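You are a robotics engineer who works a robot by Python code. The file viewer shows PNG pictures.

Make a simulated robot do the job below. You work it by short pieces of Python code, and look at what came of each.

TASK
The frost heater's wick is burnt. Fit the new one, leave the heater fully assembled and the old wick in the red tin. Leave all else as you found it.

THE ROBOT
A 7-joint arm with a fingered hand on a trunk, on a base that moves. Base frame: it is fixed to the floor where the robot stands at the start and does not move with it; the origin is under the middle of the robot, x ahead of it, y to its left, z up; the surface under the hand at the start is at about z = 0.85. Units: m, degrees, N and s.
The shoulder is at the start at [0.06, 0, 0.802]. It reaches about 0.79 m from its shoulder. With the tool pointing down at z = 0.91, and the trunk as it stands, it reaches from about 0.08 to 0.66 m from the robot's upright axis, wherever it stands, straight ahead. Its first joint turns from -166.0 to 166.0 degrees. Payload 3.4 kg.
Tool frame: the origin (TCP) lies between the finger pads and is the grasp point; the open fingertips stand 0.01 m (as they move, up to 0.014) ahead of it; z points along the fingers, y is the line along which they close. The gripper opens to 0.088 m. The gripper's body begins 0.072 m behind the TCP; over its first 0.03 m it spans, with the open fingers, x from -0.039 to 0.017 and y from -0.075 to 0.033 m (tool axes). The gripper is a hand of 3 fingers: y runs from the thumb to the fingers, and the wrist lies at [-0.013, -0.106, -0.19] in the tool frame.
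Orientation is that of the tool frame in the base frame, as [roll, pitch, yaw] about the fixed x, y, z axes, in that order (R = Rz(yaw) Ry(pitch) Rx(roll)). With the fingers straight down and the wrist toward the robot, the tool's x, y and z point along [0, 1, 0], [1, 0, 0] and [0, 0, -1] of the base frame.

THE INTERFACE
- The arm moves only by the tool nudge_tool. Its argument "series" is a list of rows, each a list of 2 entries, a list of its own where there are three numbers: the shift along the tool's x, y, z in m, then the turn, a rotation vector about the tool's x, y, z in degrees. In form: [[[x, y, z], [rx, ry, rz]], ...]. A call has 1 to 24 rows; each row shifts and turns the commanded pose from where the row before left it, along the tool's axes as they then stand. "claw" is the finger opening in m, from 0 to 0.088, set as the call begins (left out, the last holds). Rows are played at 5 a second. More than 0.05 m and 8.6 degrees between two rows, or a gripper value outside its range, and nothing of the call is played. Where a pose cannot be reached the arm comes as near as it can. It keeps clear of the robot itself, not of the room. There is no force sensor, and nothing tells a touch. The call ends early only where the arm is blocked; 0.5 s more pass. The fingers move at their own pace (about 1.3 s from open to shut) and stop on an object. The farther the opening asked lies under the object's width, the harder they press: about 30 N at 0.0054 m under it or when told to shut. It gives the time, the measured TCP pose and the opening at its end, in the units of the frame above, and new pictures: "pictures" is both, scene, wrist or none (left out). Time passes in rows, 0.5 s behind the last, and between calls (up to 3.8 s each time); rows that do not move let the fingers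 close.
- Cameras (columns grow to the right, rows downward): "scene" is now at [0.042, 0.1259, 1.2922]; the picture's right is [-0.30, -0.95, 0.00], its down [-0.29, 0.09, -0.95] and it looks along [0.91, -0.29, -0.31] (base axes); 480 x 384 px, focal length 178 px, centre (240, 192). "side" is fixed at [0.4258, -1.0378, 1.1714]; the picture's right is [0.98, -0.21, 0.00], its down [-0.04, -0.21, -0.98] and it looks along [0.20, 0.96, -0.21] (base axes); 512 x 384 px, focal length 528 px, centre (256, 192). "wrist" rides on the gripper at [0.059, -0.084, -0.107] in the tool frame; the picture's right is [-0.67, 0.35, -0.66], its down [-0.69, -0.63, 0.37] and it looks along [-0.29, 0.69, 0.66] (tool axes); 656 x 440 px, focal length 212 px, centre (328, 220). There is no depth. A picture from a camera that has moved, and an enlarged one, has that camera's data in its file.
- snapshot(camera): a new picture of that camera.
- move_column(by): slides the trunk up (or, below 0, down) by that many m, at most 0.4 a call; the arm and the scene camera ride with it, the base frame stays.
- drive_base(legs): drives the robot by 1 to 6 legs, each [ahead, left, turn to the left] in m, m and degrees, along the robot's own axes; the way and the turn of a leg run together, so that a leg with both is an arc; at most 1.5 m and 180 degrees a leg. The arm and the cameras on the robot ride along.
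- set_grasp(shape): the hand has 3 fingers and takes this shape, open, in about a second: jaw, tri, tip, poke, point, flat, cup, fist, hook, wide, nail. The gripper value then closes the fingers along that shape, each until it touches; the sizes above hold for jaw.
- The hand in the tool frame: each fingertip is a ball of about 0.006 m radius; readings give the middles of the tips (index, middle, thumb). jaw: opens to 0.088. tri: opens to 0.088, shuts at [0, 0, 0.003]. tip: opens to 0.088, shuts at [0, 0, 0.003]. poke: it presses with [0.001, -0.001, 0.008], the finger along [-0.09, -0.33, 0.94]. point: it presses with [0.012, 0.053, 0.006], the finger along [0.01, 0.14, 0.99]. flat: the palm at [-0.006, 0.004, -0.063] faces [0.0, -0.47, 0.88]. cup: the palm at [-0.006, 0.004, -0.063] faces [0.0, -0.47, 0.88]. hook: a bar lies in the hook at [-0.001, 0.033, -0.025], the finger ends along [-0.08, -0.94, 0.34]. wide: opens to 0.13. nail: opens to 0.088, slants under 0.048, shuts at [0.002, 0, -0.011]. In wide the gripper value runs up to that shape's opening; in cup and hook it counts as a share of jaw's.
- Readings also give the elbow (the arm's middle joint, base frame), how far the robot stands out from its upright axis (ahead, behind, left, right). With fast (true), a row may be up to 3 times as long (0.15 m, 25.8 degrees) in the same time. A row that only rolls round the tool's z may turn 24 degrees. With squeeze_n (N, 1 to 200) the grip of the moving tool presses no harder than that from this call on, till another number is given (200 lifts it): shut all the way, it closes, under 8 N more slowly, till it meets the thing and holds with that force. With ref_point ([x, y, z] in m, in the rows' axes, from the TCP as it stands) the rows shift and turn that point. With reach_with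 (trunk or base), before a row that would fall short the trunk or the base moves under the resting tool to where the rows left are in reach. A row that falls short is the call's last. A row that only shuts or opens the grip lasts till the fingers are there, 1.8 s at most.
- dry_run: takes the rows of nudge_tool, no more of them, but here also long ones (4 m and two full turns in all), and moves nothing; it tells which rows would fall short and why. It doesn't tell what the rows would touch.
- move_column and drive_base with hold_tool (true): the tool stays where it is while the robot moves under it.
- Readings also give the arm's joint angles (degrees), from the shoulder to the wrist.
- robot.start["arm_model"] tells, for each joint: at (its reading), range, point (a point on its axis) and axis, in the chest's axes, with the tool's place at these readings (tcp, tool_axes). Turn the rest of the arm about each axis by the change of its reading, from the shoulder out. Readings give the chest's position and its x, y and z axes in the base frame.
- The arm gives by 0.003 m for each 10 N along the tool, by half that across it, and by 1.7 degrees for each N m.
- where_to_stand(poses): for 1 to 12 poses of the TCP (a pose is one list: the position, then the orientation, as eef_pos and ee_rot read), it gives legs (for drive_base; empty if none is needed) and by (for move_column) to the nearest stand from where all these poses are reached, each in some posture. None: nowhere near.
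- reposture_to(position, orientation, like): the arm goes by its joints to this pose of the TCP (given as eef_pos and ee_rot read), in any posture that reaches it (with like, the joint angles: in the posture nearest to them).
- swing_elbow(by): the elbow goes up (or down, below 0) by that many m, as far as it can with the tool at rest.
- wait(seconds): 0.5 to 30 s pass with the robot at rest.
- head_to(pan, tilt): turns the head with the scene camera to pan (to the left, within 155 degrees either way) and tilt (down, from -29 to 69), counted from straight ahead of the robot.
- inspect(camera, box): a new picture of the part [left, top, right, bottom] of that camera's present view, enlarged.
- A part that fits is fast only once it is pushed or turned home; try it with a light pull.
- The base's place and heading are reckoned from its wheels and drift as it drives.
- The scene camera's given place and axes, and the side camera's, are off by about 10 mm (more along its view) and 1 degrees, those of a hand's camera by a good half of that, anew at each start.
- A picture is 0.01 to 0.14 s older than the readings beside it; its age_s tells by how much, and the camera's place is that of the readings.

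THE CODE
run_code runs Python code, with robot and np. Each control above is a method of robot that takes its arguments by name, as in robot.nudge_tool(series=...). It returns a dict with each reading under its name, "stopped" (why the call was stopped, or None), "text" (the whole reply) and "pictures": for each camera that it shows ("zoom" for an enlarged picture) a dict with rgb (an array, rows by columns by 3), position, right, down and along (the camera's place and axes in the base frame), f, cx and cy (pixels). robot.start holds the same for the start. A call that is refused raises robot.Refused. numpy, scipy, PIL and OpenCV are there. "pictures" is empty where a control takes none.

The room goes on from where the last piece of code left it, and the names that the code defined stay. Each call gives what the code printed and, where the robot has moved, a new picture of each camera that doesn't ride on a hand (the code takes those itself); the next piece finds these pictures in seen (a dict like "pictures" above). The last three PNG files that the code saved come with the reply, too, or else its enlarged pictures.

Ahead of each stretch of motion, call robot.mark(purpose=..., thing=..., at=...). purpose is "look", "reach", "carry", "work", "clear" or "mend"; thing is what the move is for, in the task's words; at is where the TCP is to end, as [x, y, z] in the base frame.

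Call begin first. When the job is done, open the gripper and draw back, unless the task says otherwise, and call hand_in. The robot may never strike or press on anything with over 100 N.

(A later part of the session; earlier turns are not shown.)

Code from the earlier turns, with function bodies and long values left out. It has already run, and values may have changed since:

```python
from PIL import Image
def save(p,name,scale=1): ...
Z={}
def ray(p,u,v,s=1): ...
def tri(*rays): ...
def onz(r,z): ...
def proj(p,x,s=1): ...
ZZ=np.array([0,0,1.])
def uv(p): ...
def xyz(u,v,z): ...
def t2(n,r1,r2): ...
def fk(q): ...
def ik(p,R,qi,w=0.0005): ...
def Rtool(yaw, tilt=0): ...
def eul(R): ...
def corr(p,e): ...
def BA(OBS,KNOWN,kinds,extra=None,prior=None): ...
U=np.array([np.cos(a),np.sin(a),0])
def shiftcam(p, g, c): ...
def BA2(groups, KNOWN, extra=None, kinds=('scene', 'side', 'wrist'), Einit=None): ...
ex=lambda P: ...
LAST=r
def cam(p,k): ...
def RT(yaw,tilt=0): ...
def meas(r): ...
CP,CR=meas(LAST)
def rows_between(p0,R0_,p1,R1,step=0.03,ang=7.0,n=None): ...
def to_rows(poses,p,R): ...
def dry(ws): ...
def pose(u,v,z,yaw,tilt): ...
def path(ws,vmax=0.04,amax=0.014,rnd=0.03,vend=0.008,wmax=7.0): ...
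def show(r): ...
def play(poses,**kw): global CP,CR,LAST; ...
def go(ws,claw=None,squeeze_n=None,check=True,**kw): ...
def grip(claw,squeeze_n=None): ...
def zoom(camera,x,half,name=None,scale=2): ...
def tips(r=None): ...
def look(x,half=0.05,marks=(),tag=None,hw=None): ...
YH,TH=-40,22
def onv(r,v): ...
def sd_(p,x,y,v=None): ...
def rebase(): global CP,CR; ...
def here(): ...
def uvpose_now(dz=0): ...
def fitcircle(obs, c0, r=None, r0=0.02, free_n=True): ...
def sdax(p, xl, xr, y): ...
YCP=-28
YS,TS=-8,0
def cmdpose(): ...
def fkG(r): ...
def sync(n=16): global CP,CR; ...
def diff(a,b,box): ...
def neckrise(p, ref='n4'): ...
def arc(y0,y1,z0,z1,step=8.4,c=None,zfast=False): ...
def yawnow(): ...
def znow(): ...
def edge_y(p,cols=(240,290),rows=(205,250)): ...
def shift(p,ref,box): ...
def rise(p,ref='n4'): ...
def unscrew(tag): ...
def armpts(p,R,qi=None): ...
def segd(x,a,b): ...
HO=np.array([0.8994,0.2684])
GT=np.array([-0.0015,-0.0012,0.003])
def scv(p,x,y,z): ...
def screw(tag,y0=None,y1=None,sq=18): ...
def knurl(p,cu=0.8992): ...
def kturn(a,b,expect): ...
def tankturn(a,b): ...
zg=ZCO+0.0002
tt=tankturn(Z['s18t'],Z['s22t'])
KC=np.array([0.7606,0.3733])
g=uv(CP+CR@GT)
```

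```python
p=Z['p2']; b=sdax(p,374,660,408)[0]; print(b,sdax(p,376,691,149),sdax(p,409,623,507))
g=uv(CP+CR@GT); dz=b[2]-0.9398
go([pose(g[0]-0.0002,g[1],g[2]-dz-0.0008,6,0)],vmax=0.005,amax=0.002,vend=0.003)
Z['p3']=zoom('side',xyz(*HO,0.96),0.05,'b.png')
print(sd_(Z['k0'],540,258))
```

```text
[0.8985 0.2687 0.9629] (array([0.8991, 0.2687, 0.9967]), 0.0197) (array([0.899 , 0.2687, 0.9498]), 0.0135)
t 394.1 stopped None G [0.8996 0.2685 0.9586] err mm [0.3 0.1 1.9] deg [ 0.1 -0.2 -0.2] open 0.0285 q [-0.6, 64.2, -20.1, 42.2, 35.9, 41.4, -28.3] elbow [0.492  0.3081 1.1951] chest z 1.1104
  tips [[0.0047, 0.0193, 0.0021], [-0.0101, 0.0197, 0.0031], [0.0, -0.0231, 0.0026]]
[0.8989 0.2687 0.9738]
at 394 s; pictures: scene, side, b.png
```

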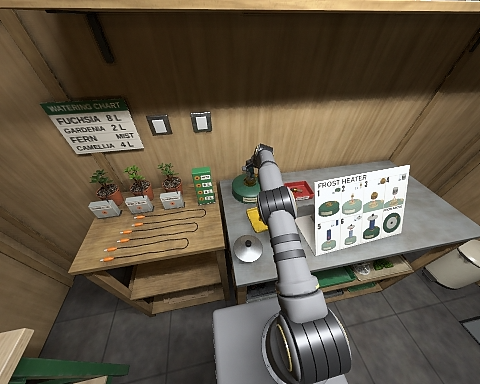

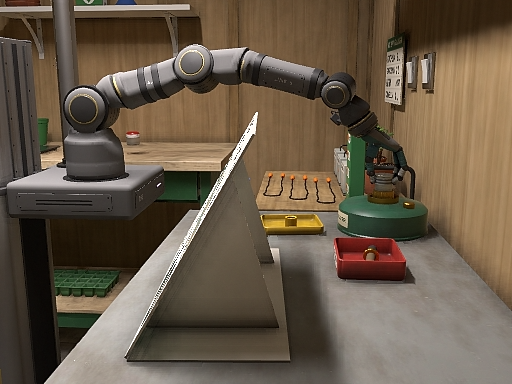

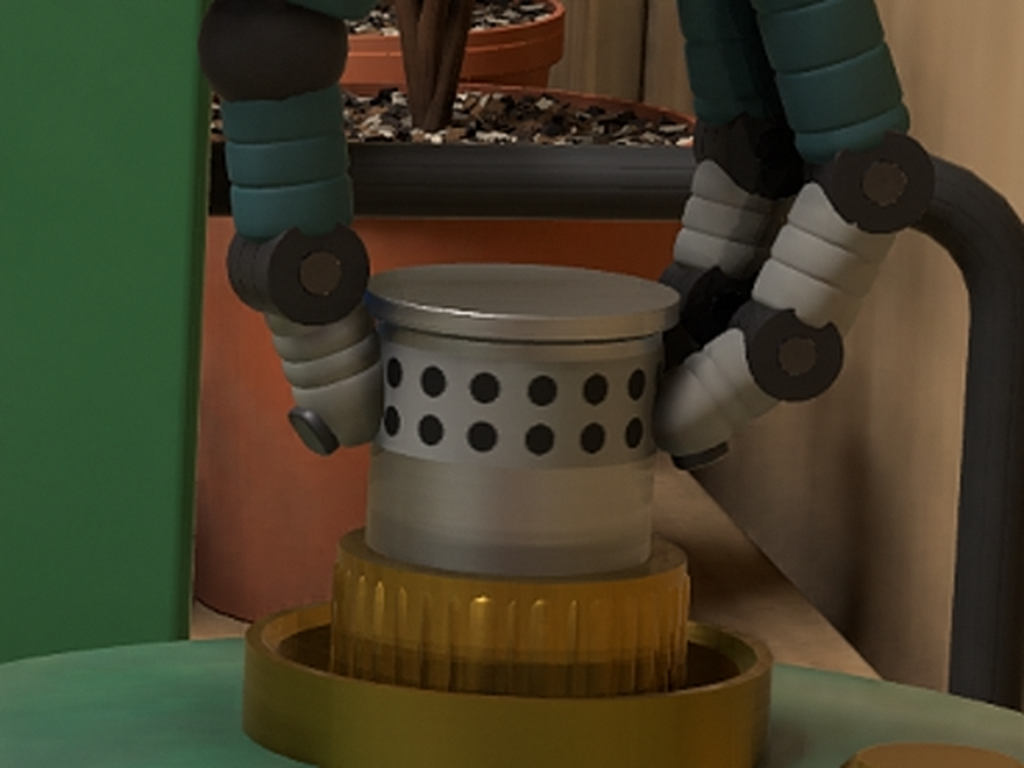

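```python
robot.mark(purpose='clear',thing="the frost heater's perforated cap",at=[float(x) for x in CP+ZZ*0.05])
grip(0.082)
Z['p4']=zoom('side',xyz(*HO,0.96),0.05,'d.png')
sync()
CC=np.array([0.5838,0.2108])
robot.mark(purpose='reach',thing="the frost heater's chimney",at=[float(x) for x in pose(*CC,0.956,YCP,TH)[0]])
g=uv(CP+CR@GT)
go([pose(g[0],g[1],1.015,2,0),pose(0.74,0.25,1.035,-15,12),pose(*CC,1.03,YCP,TH),pose(*CC,0.99,YCP,TH)],rnd=0.03)
sync()
look(xyz(*CC,0.965),0.06,[xyz(*CC,0.9715)],'q1');
Image.open('d.png').save('a.png')
```

```text
t 395.6 stopped None G [0.9    0.2683 0.9577] err mm [ 0.6 -0.1  1. ] deg [ 0.1 -0.2 -0.2] open 0.0784 q [-0.7, 64.3, -20.1, 42.1, 35.9, 41.3, -28.3] elbow [0.4898 0.305  1.195 ] chest z 1.1104
  tips [[0.0047, 0.0458, 0.0033], [-0.0076, 0.0468, 0.004], [0.0001, -0.0468, 0.0027]]
sync n 16 rms 0.23 cmdG [0.9    0.2678 0.957 ] cmd-tracked [ 0.6 -0.6  0.3] [-0.08  0.02  0.02] meas-cmd [0.  0.5 0.7] [ 0.14 -0.24 -0.22]
t 399.6 stopped None G [0.583  0.2115 0.9912] err mm [-0.8  0.7  1.2] deg [-0.1 -0.1 -0. ] open 0.0785 q [-14.7, -6.9, -45.4, 142.9, 74.5, 15.8, -65.4] elbow [0.2414 0.2892 1.3734] chest z 1.1108
  tips [[0.0047, 0.0458, 0.0033], [-0.0076, 0.0468, 0.004], [0.0013, -0.0477, 0.0015]]
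sync n 16 rms 0.19 cmdG [0.5836 0.2107 0.9891] cmd-tracked [-0.2 -0.1 -0.9] [ 0.11 -0.06 -0.02] meas-cmd [-0.6  0.7  2.1] [-0.18 -0.01 -0.02]
at 400 s; pictures: scene, side, b.png, c.png, a.png
```

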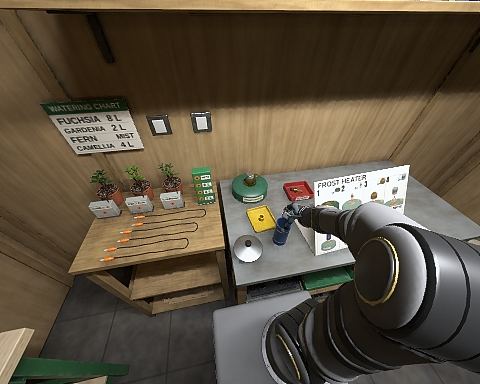

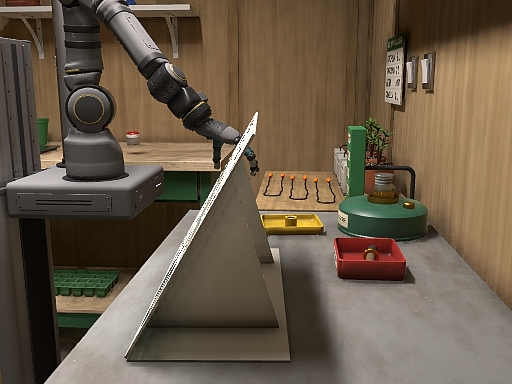

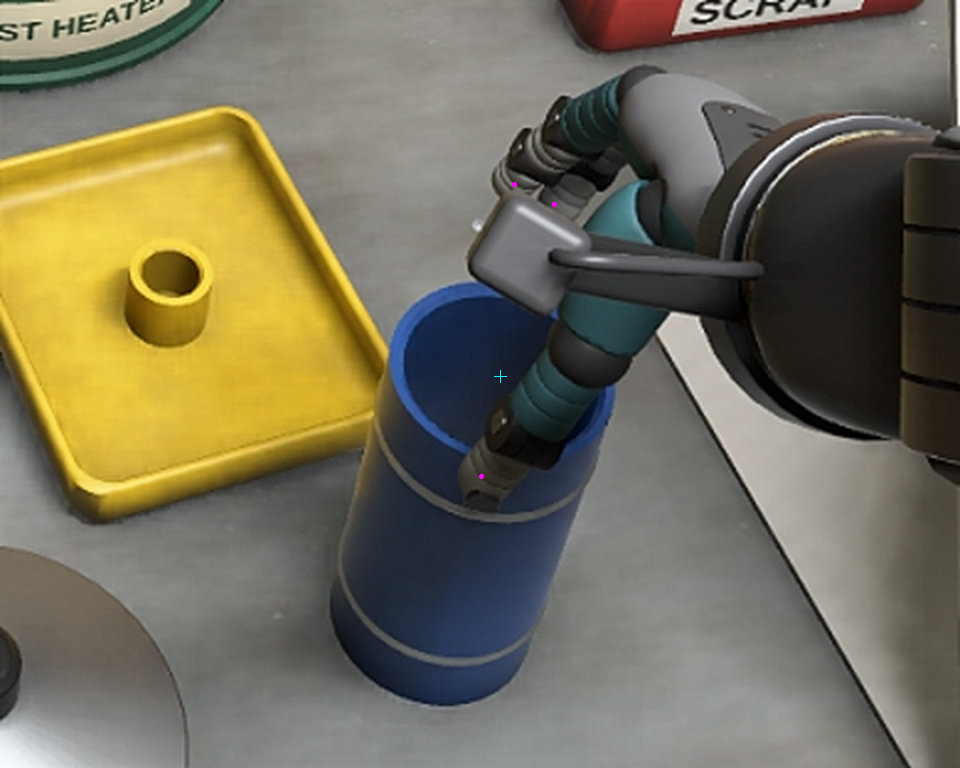

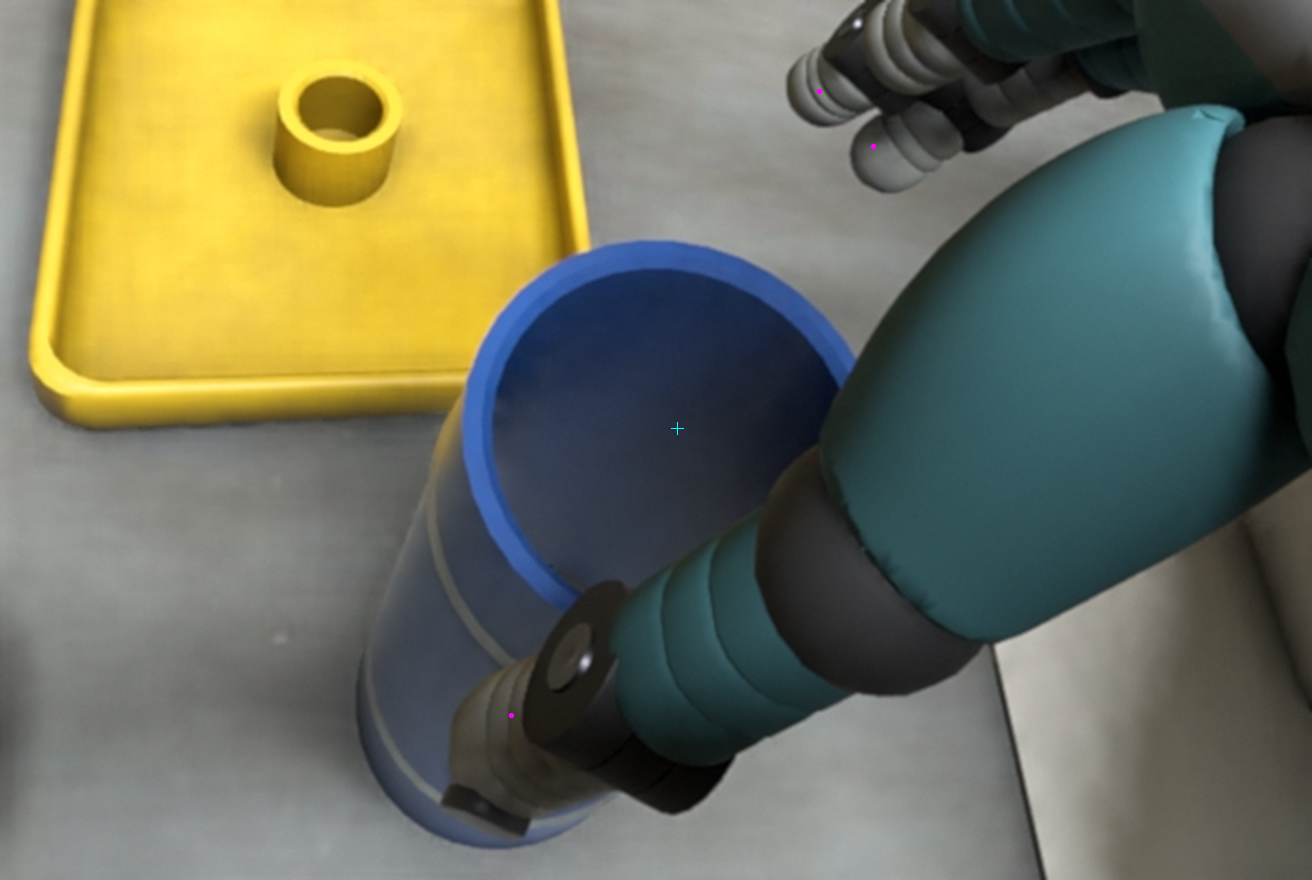

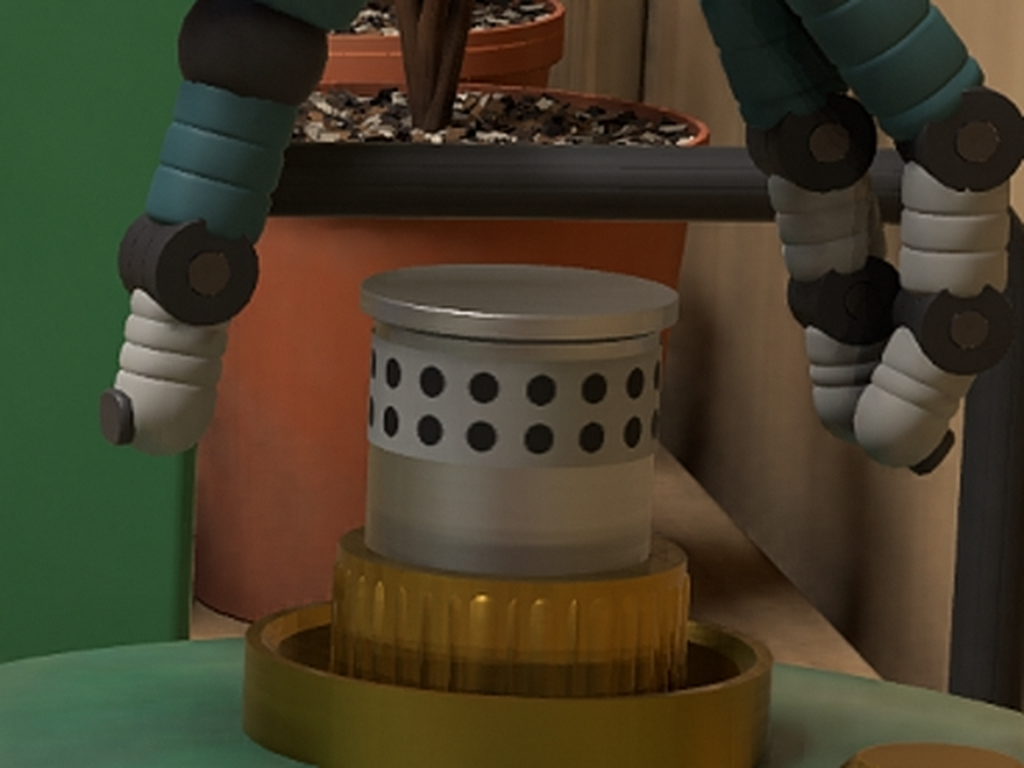

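```python
g=uv(CP+CR@GT)
go([pose(g[0]-0.0003,g[1],0.9555,YCP,TH)],vmax=0.014,amax=0.006,vend=0.005)
grip(0.0,18)
assert 0.04<LAST['opening']<0.06
robot.mark(purpose='carry',thing="the frost heater's chimney",at=[float(x) for x in pose(*HO,1.02,YH,TH)[0]])
go([pose(g[0],g[1]+0.003,1.06,YCP,TH),pose(0.80,0.255,1.112,-38,TH),pose(*HO,1.112,YH,TH),pose(*HO,1.087,YH,TH)],rnd=0.04,vmax=0.035)
sync()
Z['q2']=zoom('side',xyz(*HO,1.01),0.1,'a.png'); Z['q2s']=zoom('scene',xyz(*HO,1.0),0.105,'b.png'); Z['q2w']=zoom('wrist',xyz(*HO,1.02),0.07,'c.png')
```

```text
t 401.1 stopped None G [0.584  0.2121 0.9552] err mm [ 0.7  1.3 -0.3] deg [-0.1 -0.2  0.1] open 0.0785 q [-16.0, 3.2, -47.7, 144.0, 102.2, 22.2, -90.8] elbow [0.2866 0.2996 1.3697] chest z 1.1109
  tips [[0.0047, 0.0458, 0.0033], [-0.0076, 0.0468, 0.004], [0.0013, -0.0477, 0.0015]]
t 402.9 stopped None G [0.5839 0.2121 0.955 ] err mm [ 0.5  1.4 -0.5] deg [ 0.  -0.1  0.2] open 0.0515 q [-16.0, 3.3, -47.7, 144.0, 102.2, 22.2, -90.8] elbow [0.2866 0.2996 1.3697] chest z 1.1108
  tips [[0.0053, 0.0321, 0.003], [-0.0093, 0.0319, 0.0028], [-0.0004, -0.0313, 0.0029]]
t 406.8 stopped None G [0.901  0.2688 1.0884] err mm [1.6 0.4 1.4] deg [0. 0. 0.] open 0.0481 q [-1.9, 47.0, -13.7, 50.6, 5.1, 41.4, 41.3] elbow [0.4581 0.3143 1.2645] chest z 1.111
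  tips [[0.0053, 0.0321, 0.003], [-0.0093, 0.0319, 0.0028], [0.0003, -0.0315, 0.0025]]
sync n 16 rms 0.13 cmdG [0.8993 0.2685 1.0873] cmd-tracked [-0.1  0.1  0.3] [-0.09  0.09  0.04] meas-cmd [1.6 0.3 1. ] [ 0.09 -0.09 -0.04]
at 407 s; pictures: scene, side, a.png, b.png, c.png
```

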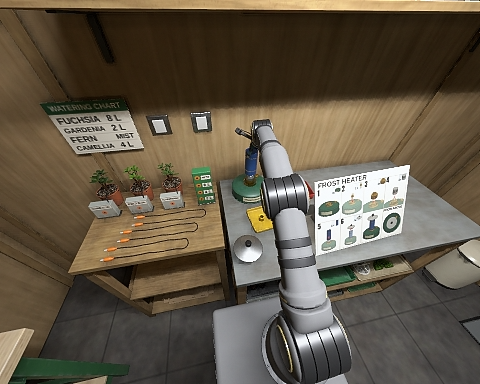

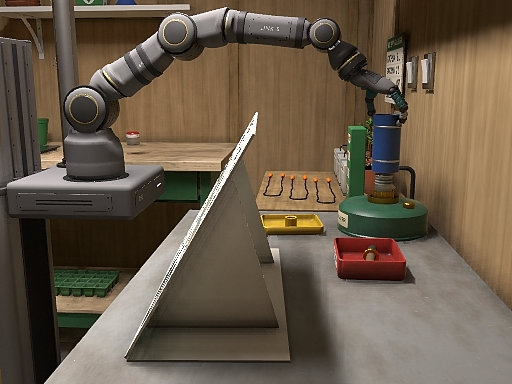

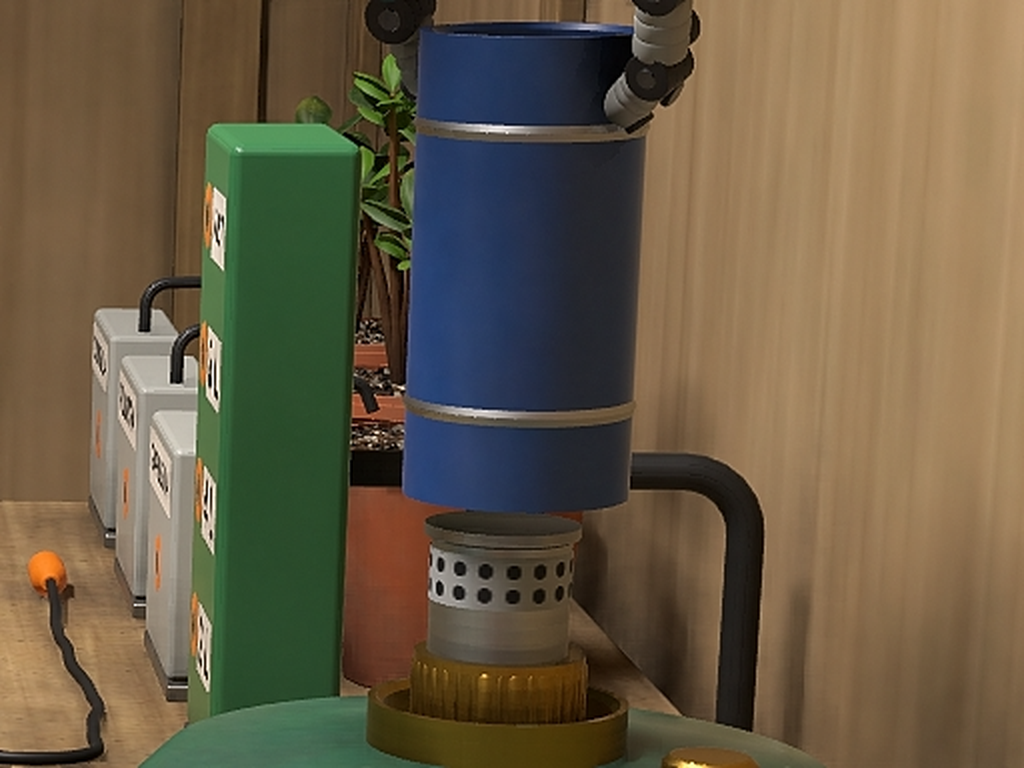

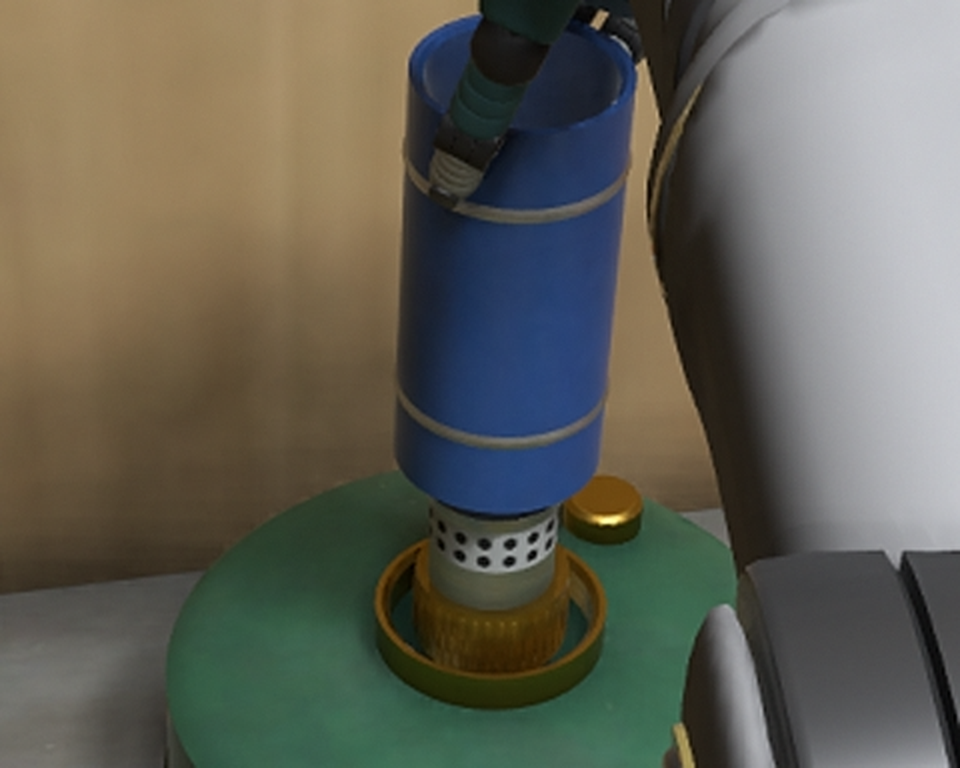

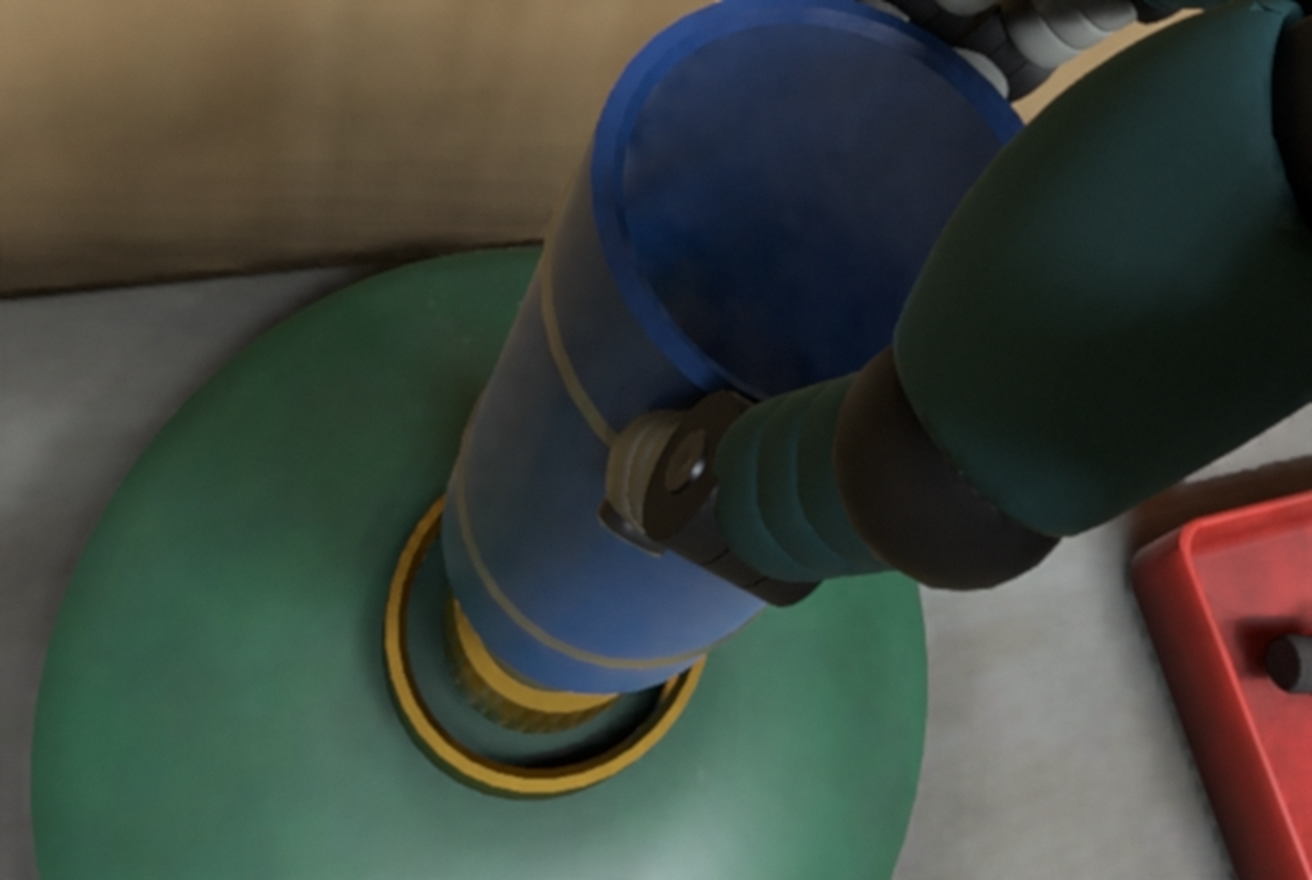

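```python
sd,sc=cam(Z['q2'],'side'),cam(Z['q2s'],'scene')
def axis_pt(xs,ys,xc,yc): 
    x,e=tri(ray(sd,xs,ys,2),ray(sc,xc,yc,2)); return uv(x),e
T_,e=axis_pt(533.5,31,523,72); print('top',T_,e)
B_,e=axis_pt(516,495,496.5,450); print('bottom',B_,e)
R_,e=axis_pt(498.5,703,490.5,607); print('ring',R_,e)
C_,e=axis_pt(503.5,524,495,481); print('cap',C_,e)
print(fitcircle([(sc,[(394,450),(405,475),(440,502),(497,515),(555,504),(590,477),(599,455)],2),(sd,[(403,491),(440,505),(516,512),(590,510),(629,500)],2)],xyz(*HO,0.98),r=0.0285,free_n=False))
print('lean deg',np.degrees((T_-B_)[:2]/0.12))
```

```text
top [0.8999 0.2673 1.1016] [0.0001, 0.0001]
bottom [0.9011 0.2684 0.9813] [0.0003, 0.0003]
ring [0.899  0.2683 0.9257] [0.0005, 0.0005]
cap [0.8981 0.2692 0.9732] [0.0006, 0.0006]
(array([0.901 , 0.2685, 0.9817]), 0.0285, array([0., 0.]), 0.19)
lean deg [-0.571  -0.5548]
at 407 s; pictures: none, as the robot has not moved
```

```python
g=uv(CP+CR@GT)
go([pose(g[0]-0.0018,g[1],g[2]-0.006,YH,TH),pose(g[0]-0.0018,g[1],g[2]-0.051,YH,TH)],vmax=0.01,amax=0.003,vend=0.003,rnd=0.003)
Z['q3']=zoom('side',xyz(*HO,0.945),0.05,'a.png'); Z['q3s']=zoom('scene',xyz(*HO,0.94),0.06,'b.png')
```

```text
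t 409.5 stopped None G [0.8972 0.2689 1.0367] err mm [-0.3  0.4  0.3] deg [ 0.1 -0.1 -0. ] open 0.0481 q [-2.6, 47.7, -13.5, 58.9, 5.1, 32.4, 41.6] elbow [0.4582 0.3166 1.2621] chest z 1.111
  tips [[0.0053, 0.0321, 0.003], [-0.0093, 0.0319, 0.0028], [0.0003, -0.0315, 0.0025]]
at 409 s; pictures: scene, side, a.png, b.png
```

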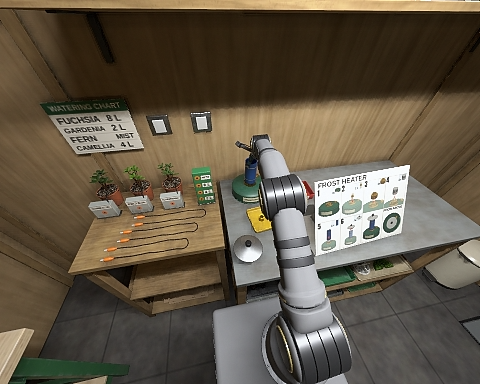

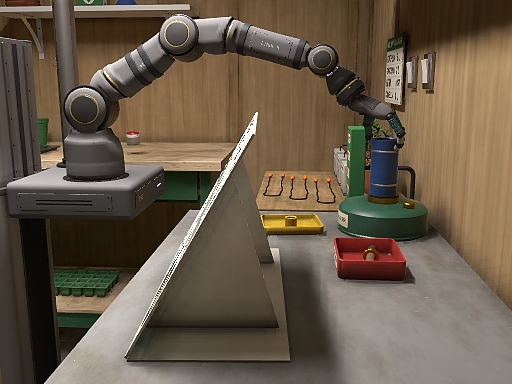

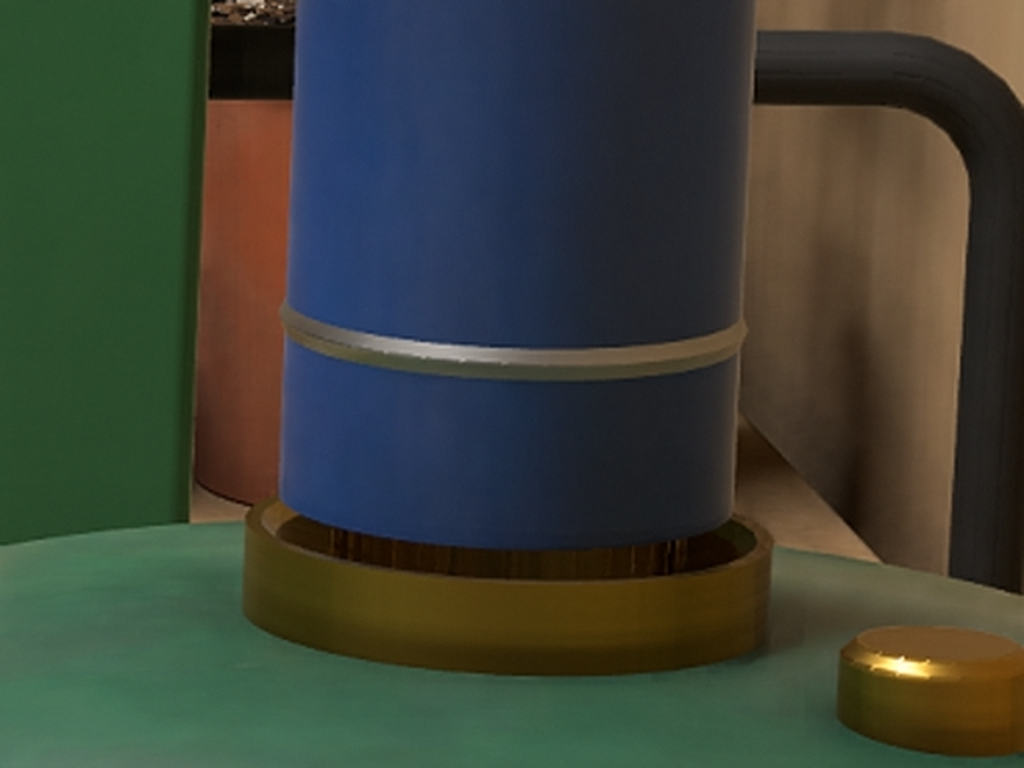

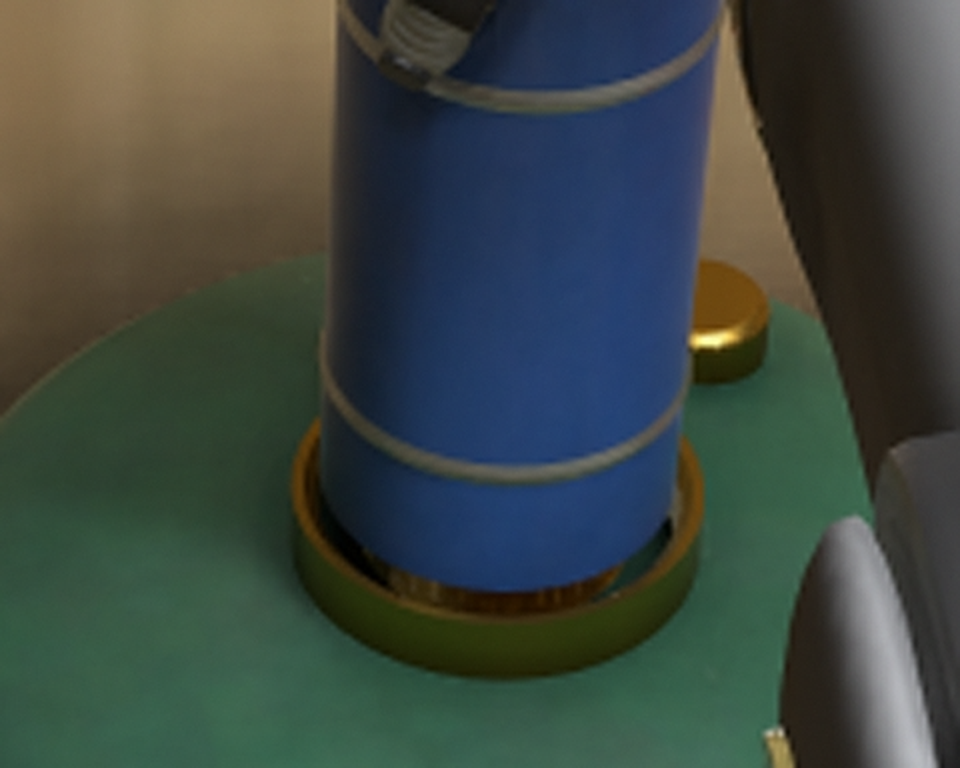

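```python
b=sdax(Z['q3'],278,735,505)[0]; print(b)
g=uv(CP+CR@GT)
go([pose(g[0]+0.0004,g[1]-0.0001,g[2]-(b[2]-0.9152)-0.0008,YH,TH)],vmax=0.005,amax=0.002,vend=0.003)
Z['q4']=zoom('side',xyz(0.8986,0.2684,0.985),0.085,'a.png')
```

```text
[0.8987 0.2687 0.9301]
t 410.7 stopped None G [0.8978 0.2693 1.0213] err mm [-0.1  0.9  0.7] deg [ 0.1 -0.1 -0. ] open 0.0475 q [-2.7, 48.4, -13.5, 60.5, 5.2, 30.1, 41.6] elbow [0.4592 0.3177 1.26  ] chest z 1.1111
  tips [[0.0053, 0.0321, 0.003], [-0.0077, 0.0321, 0.0025], [0.0003, -0.0315, 0.0025]]
at 411 s; pictures: scene, side, a.png
```

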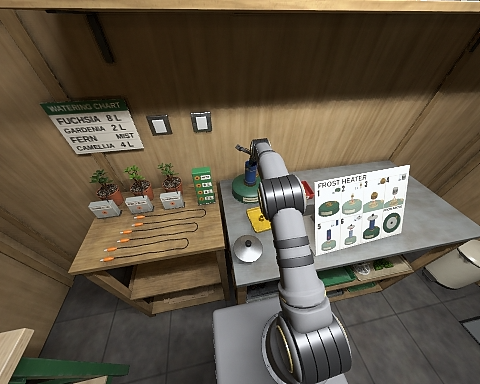

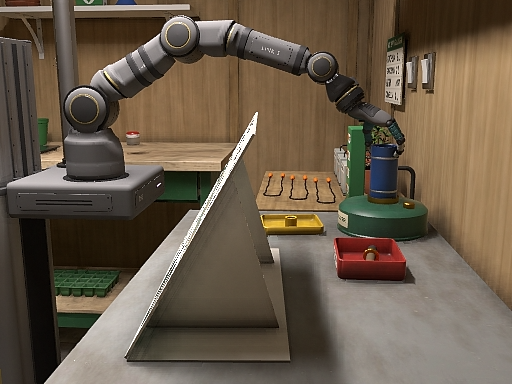

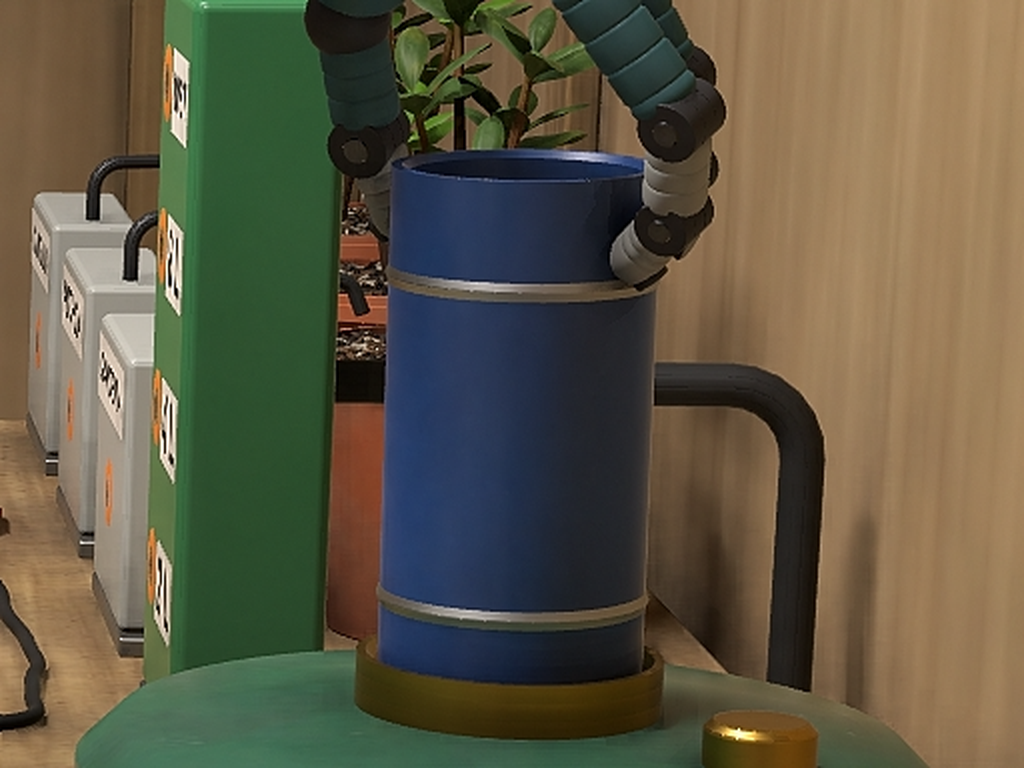

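```python
play([(CP-ZZ*0.0009+U*0.0005,CR)])
robot.mark(purpose='clear',thing="the frost heater's chimney",at=[float(x) for x in CP+ZZ*0.05])
grip(0.08)
Z['q5']=zoom('side',xyz(0.8986,0.2684,0.985),0.085,'a.png')
Z['hatS']=zoom('scene',xyz(0.559,0.354,0.90),0.08,'b.png')
```

```text
t 411.2 stopped None G [0.8979 0.2685 1.0213] err mm [-0.6  0.1  1.6] deg [-0.  -0.3  0.1] open 0.0475 q [-2.6, 48.7, -13.4, 60.0, 5.2, 30.3, 41.5] elbow [0.4579 0.3183 1.2595] chest z 1.1111
  tips [[0.0053, 0.0321, 0.003], [-0.0077, 0.0321, 0.0025], [0.0003, -0.0315, 0.0025]]
t 412.6 stopped None G [0.8986 0.2698 1.0216] err mm [0.2 1.4 1.9] deg [ 0.1  0.1 -0.1] open 0.081 q [-2.6, 48.8, -13.4, 59.9, 5.2, 30.3, 41.6] elbow [0.4579 0.3183 1.2595] chest z 1.111
  tips [[0.0044, 0.0457, 0.0036], [-0.0092, 0.0456, 0.0026], [0.0005, -0.0477, 0.0016]]
at 413 s; pictures: scene, side, a.png, b.png
```

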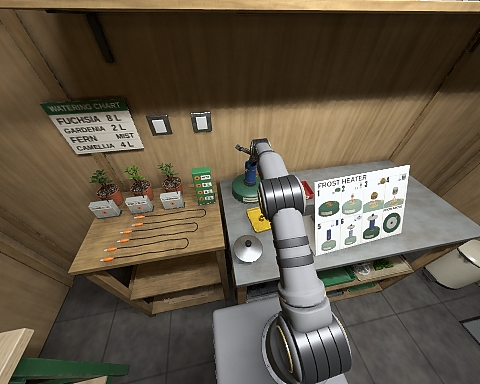

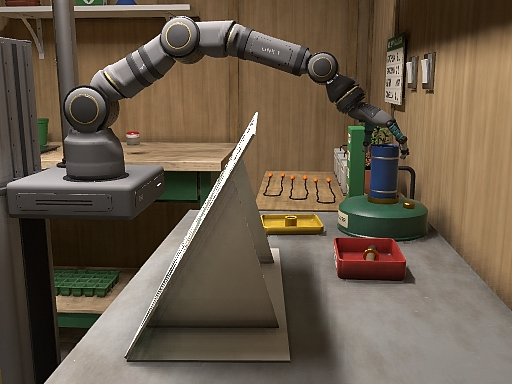

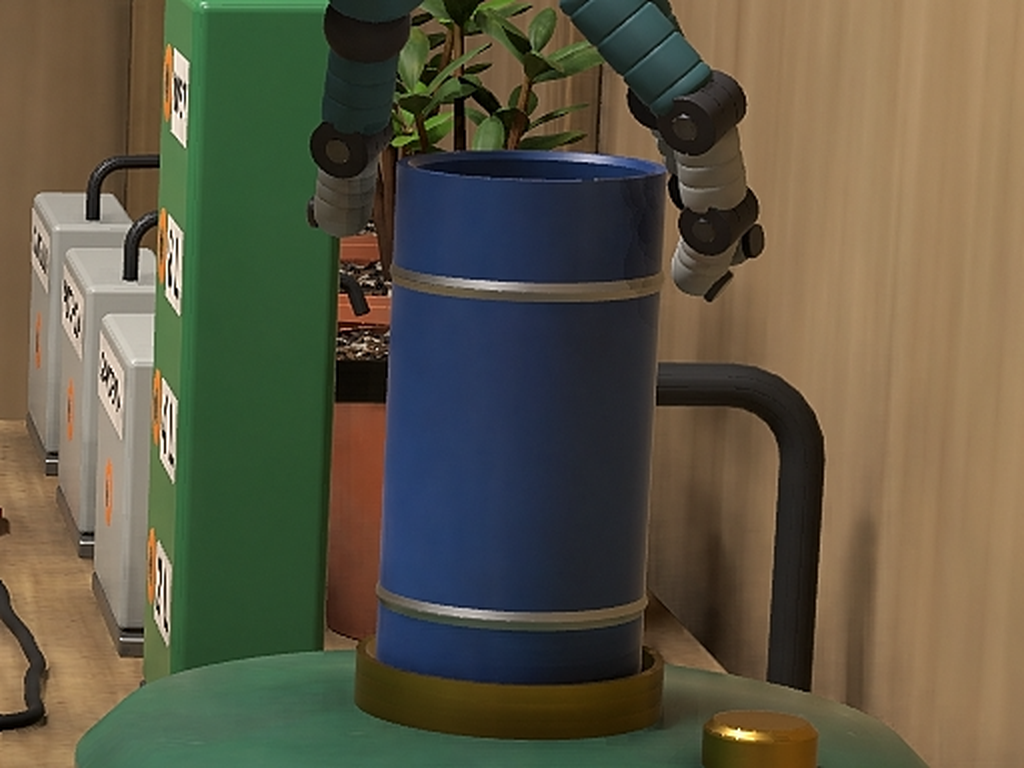

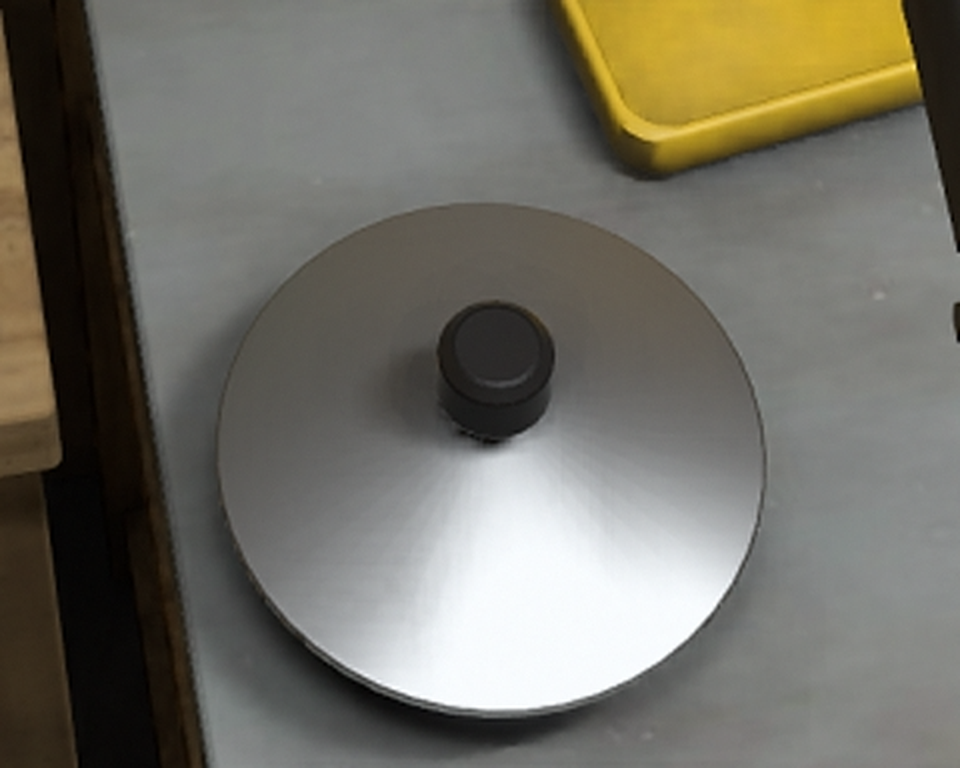

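```python
now=robot.inspect(camera='side',box=[335,110,435,210])['pictures']['zoom']
im=np.hstack([Z['sd']['rgb'][120:384,170:340],now['rgb'][120:384,170:340]])
Image.fromarray(im).resize((340*3,264*3),Image.LANCZOS).save('a.png')
def band(p,r0,r1):
    g=p['rgb'][r0:r1,245:265].astype(float); h=(g[...,0]-g[...,2]).mean(1); h=np.clip(h-(h.min()+h.max())/2,0,None); return r0+(h*np.arange(len(h))).sum()/h.sum()
k=1.12/2025.7*1000
print((band(Z['sd'],305,330)-band(now,305,330))*k,(band(Z['sd'],175,200)-band(now,175,200))*k)
print(sd_(Z['q5'],531,166),sd_(Z['c2'],530,169),sd_(Z['c1']['side'],519,424))
```

```text
1.3090837179145107 1.108003160952664
[0.8987 0.2687 1.0361] [0.8985 0.2687 1.0354] [0.8988 0.2687 1.035 ]
at 413 s; pictures: a.png
```

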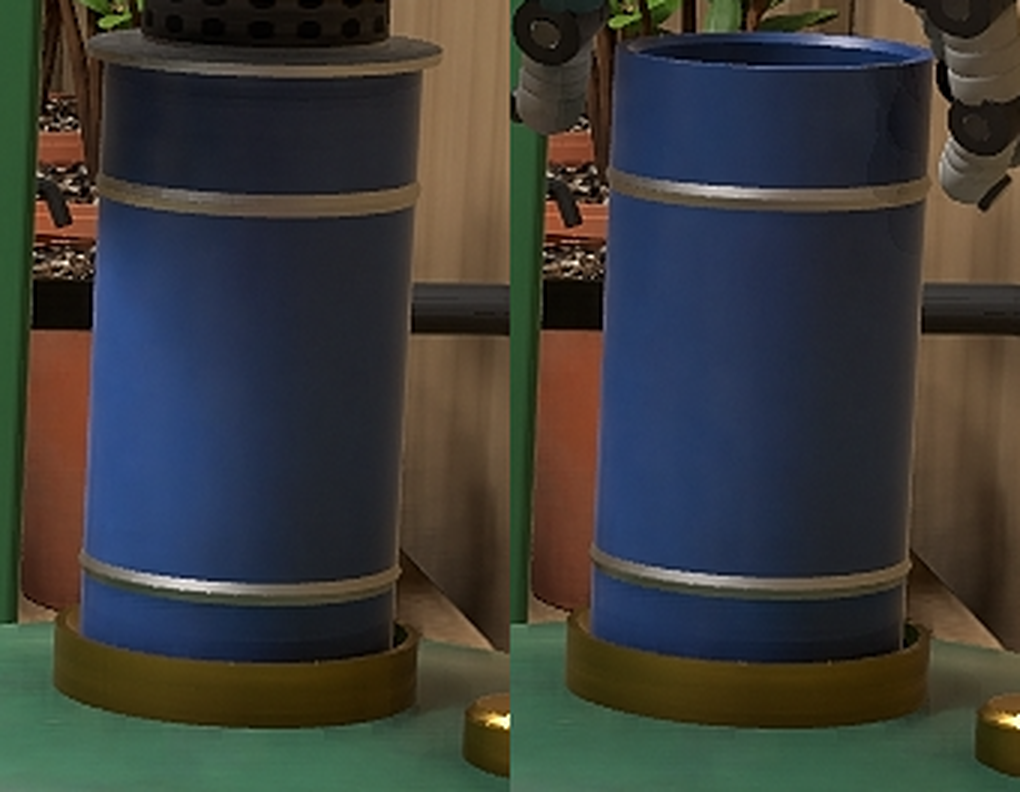

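```python
def chim_h():
    now=robot.inspect(camera='side',box=[335,110,435,210])['pictures']['zoom']
    return round((band(Z['sd'],305,330)-band(now,305,330))*k,2),now
robot.mark(purpose='work',thing="the frost heater's chimney",at=[float(x) for x in CP-ZZ*0.003])
sync(); g=uv(CP+CR@GT)
grip(0.0,25); print(chim_h()[0])
go([pose(g[0],g[1],g[2]-0.005,YH,TH)],vmax=0.002,amax=0.001,vend=0.0015)
h_,now=chim_h(); print(h_)
Z['q6']=zoom('side',xyz(0.8986,0.2684,0.985),0.085,'a.png')
```

```text
sync n 16 rms 0.17 cmdG [0.8992 0.2687 1.0195] cmd-tracked [ 0.8  0.3 -0.2] [-0.01 -0.11 -0.03] meas-cmd [-0.6  1.1  2.1] [ 0.09  0.16 -0.03]
t 414.5 stopped None G [0.8986 0.2697 1.0216] err mm [-0.6  1.   2.1] deg [ 0.1  0.2 -0. ] open 0.0536 q [-2.6, 48.8, -13.4, 59.9, 5.2, 30.3, 41.6] elbow [0.4579 0.3183 1.2595] chest z 1.111
  tips [[0.0043, 0.0324, 0.0039], [-0.0094, 0.0318, 0.0049], [-0.0003, -0.0339, 0.003]]
1.67
t 415.5 stopped None G [0.8969 0.2689 1.0182] err mm [-2.3  0.2  3.7] deg [ 0.1 -0.   0. ] open 0.0447 q [-2.5, 48.9, -13.3, 60.1, 5.3, 30.0, 41.5] elbow [0.4642 0.317  1.2571] chest z 1.1111
  tips [[0.0065, 0.0308, 0.0025], [-0.0094, 0.0311, 0.0025], [0.0002, -0.0312, 0.0027]]
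0.17
at 415 s; pictures: scene, side, a.png
```

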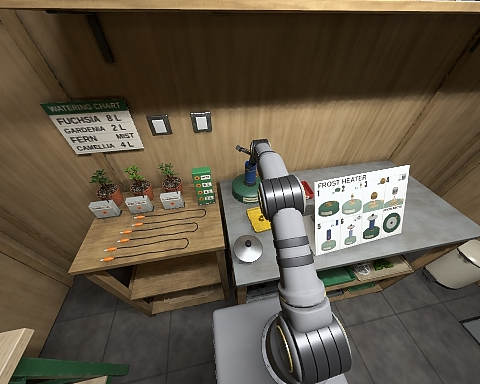

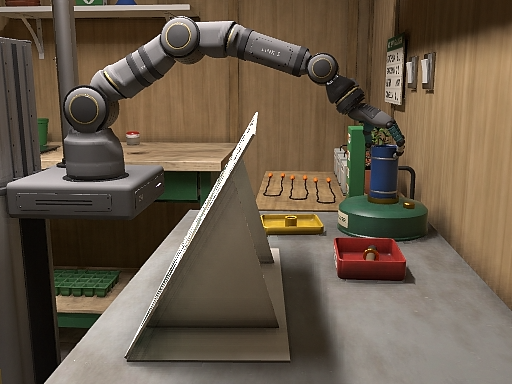

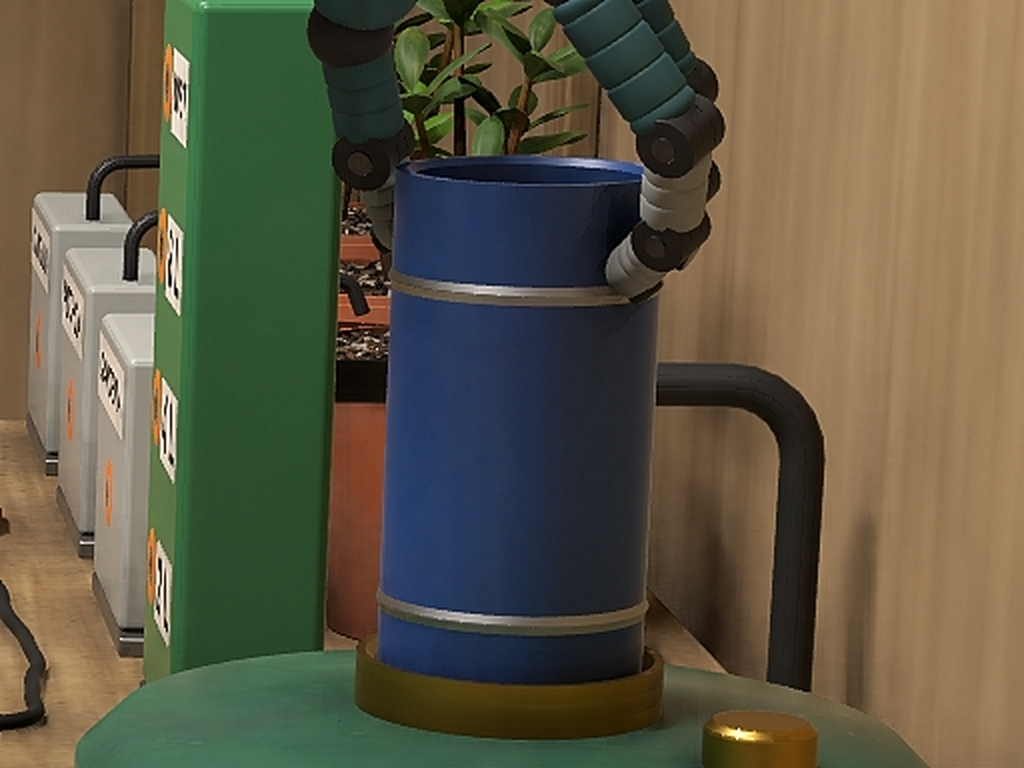

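```python
print('cap top now',sd_(Z['p4'],519,291),'at first',sd_(Z['k1']['side'],523,358),sd_(Z['k0'],540,258))
go([pose(g[0]-0.0005,g[1],1.0185,YH,TH)],vmax=0.002,amax=0.001,vend=0.0015)
h_,now=chim_h(); print(h_)
Z['q7']=zoom('side',xyz(0.8986,0.2684,0.985),0.085,'a.png')
```

```text
cap top now [0.8983 0.2687 0.9738] at first [0.8988 0.2687 0.9738] [0.8989 0.2687 0.9738]
t 416.2 stopped None G [0.8968 0.2689 1.0185] err mm [-1.9  0.2 -0. ] deg [ 0.2  0.2 -0.1] open 0.0448 q [-2.5, 48.9, -13.3, 60.0, 5.3, 30.2, 41.5] elbow [0.4606 0.3169 1.2624] chest z 1.111
  tips [[0.0065, 0.0308, 0.0025], [-0.0094, 0.0311, 0.0025], [0.0002, -0.0312, 0.0027]]
0.16
at 416 s; pictures: scene, side, a.png
```

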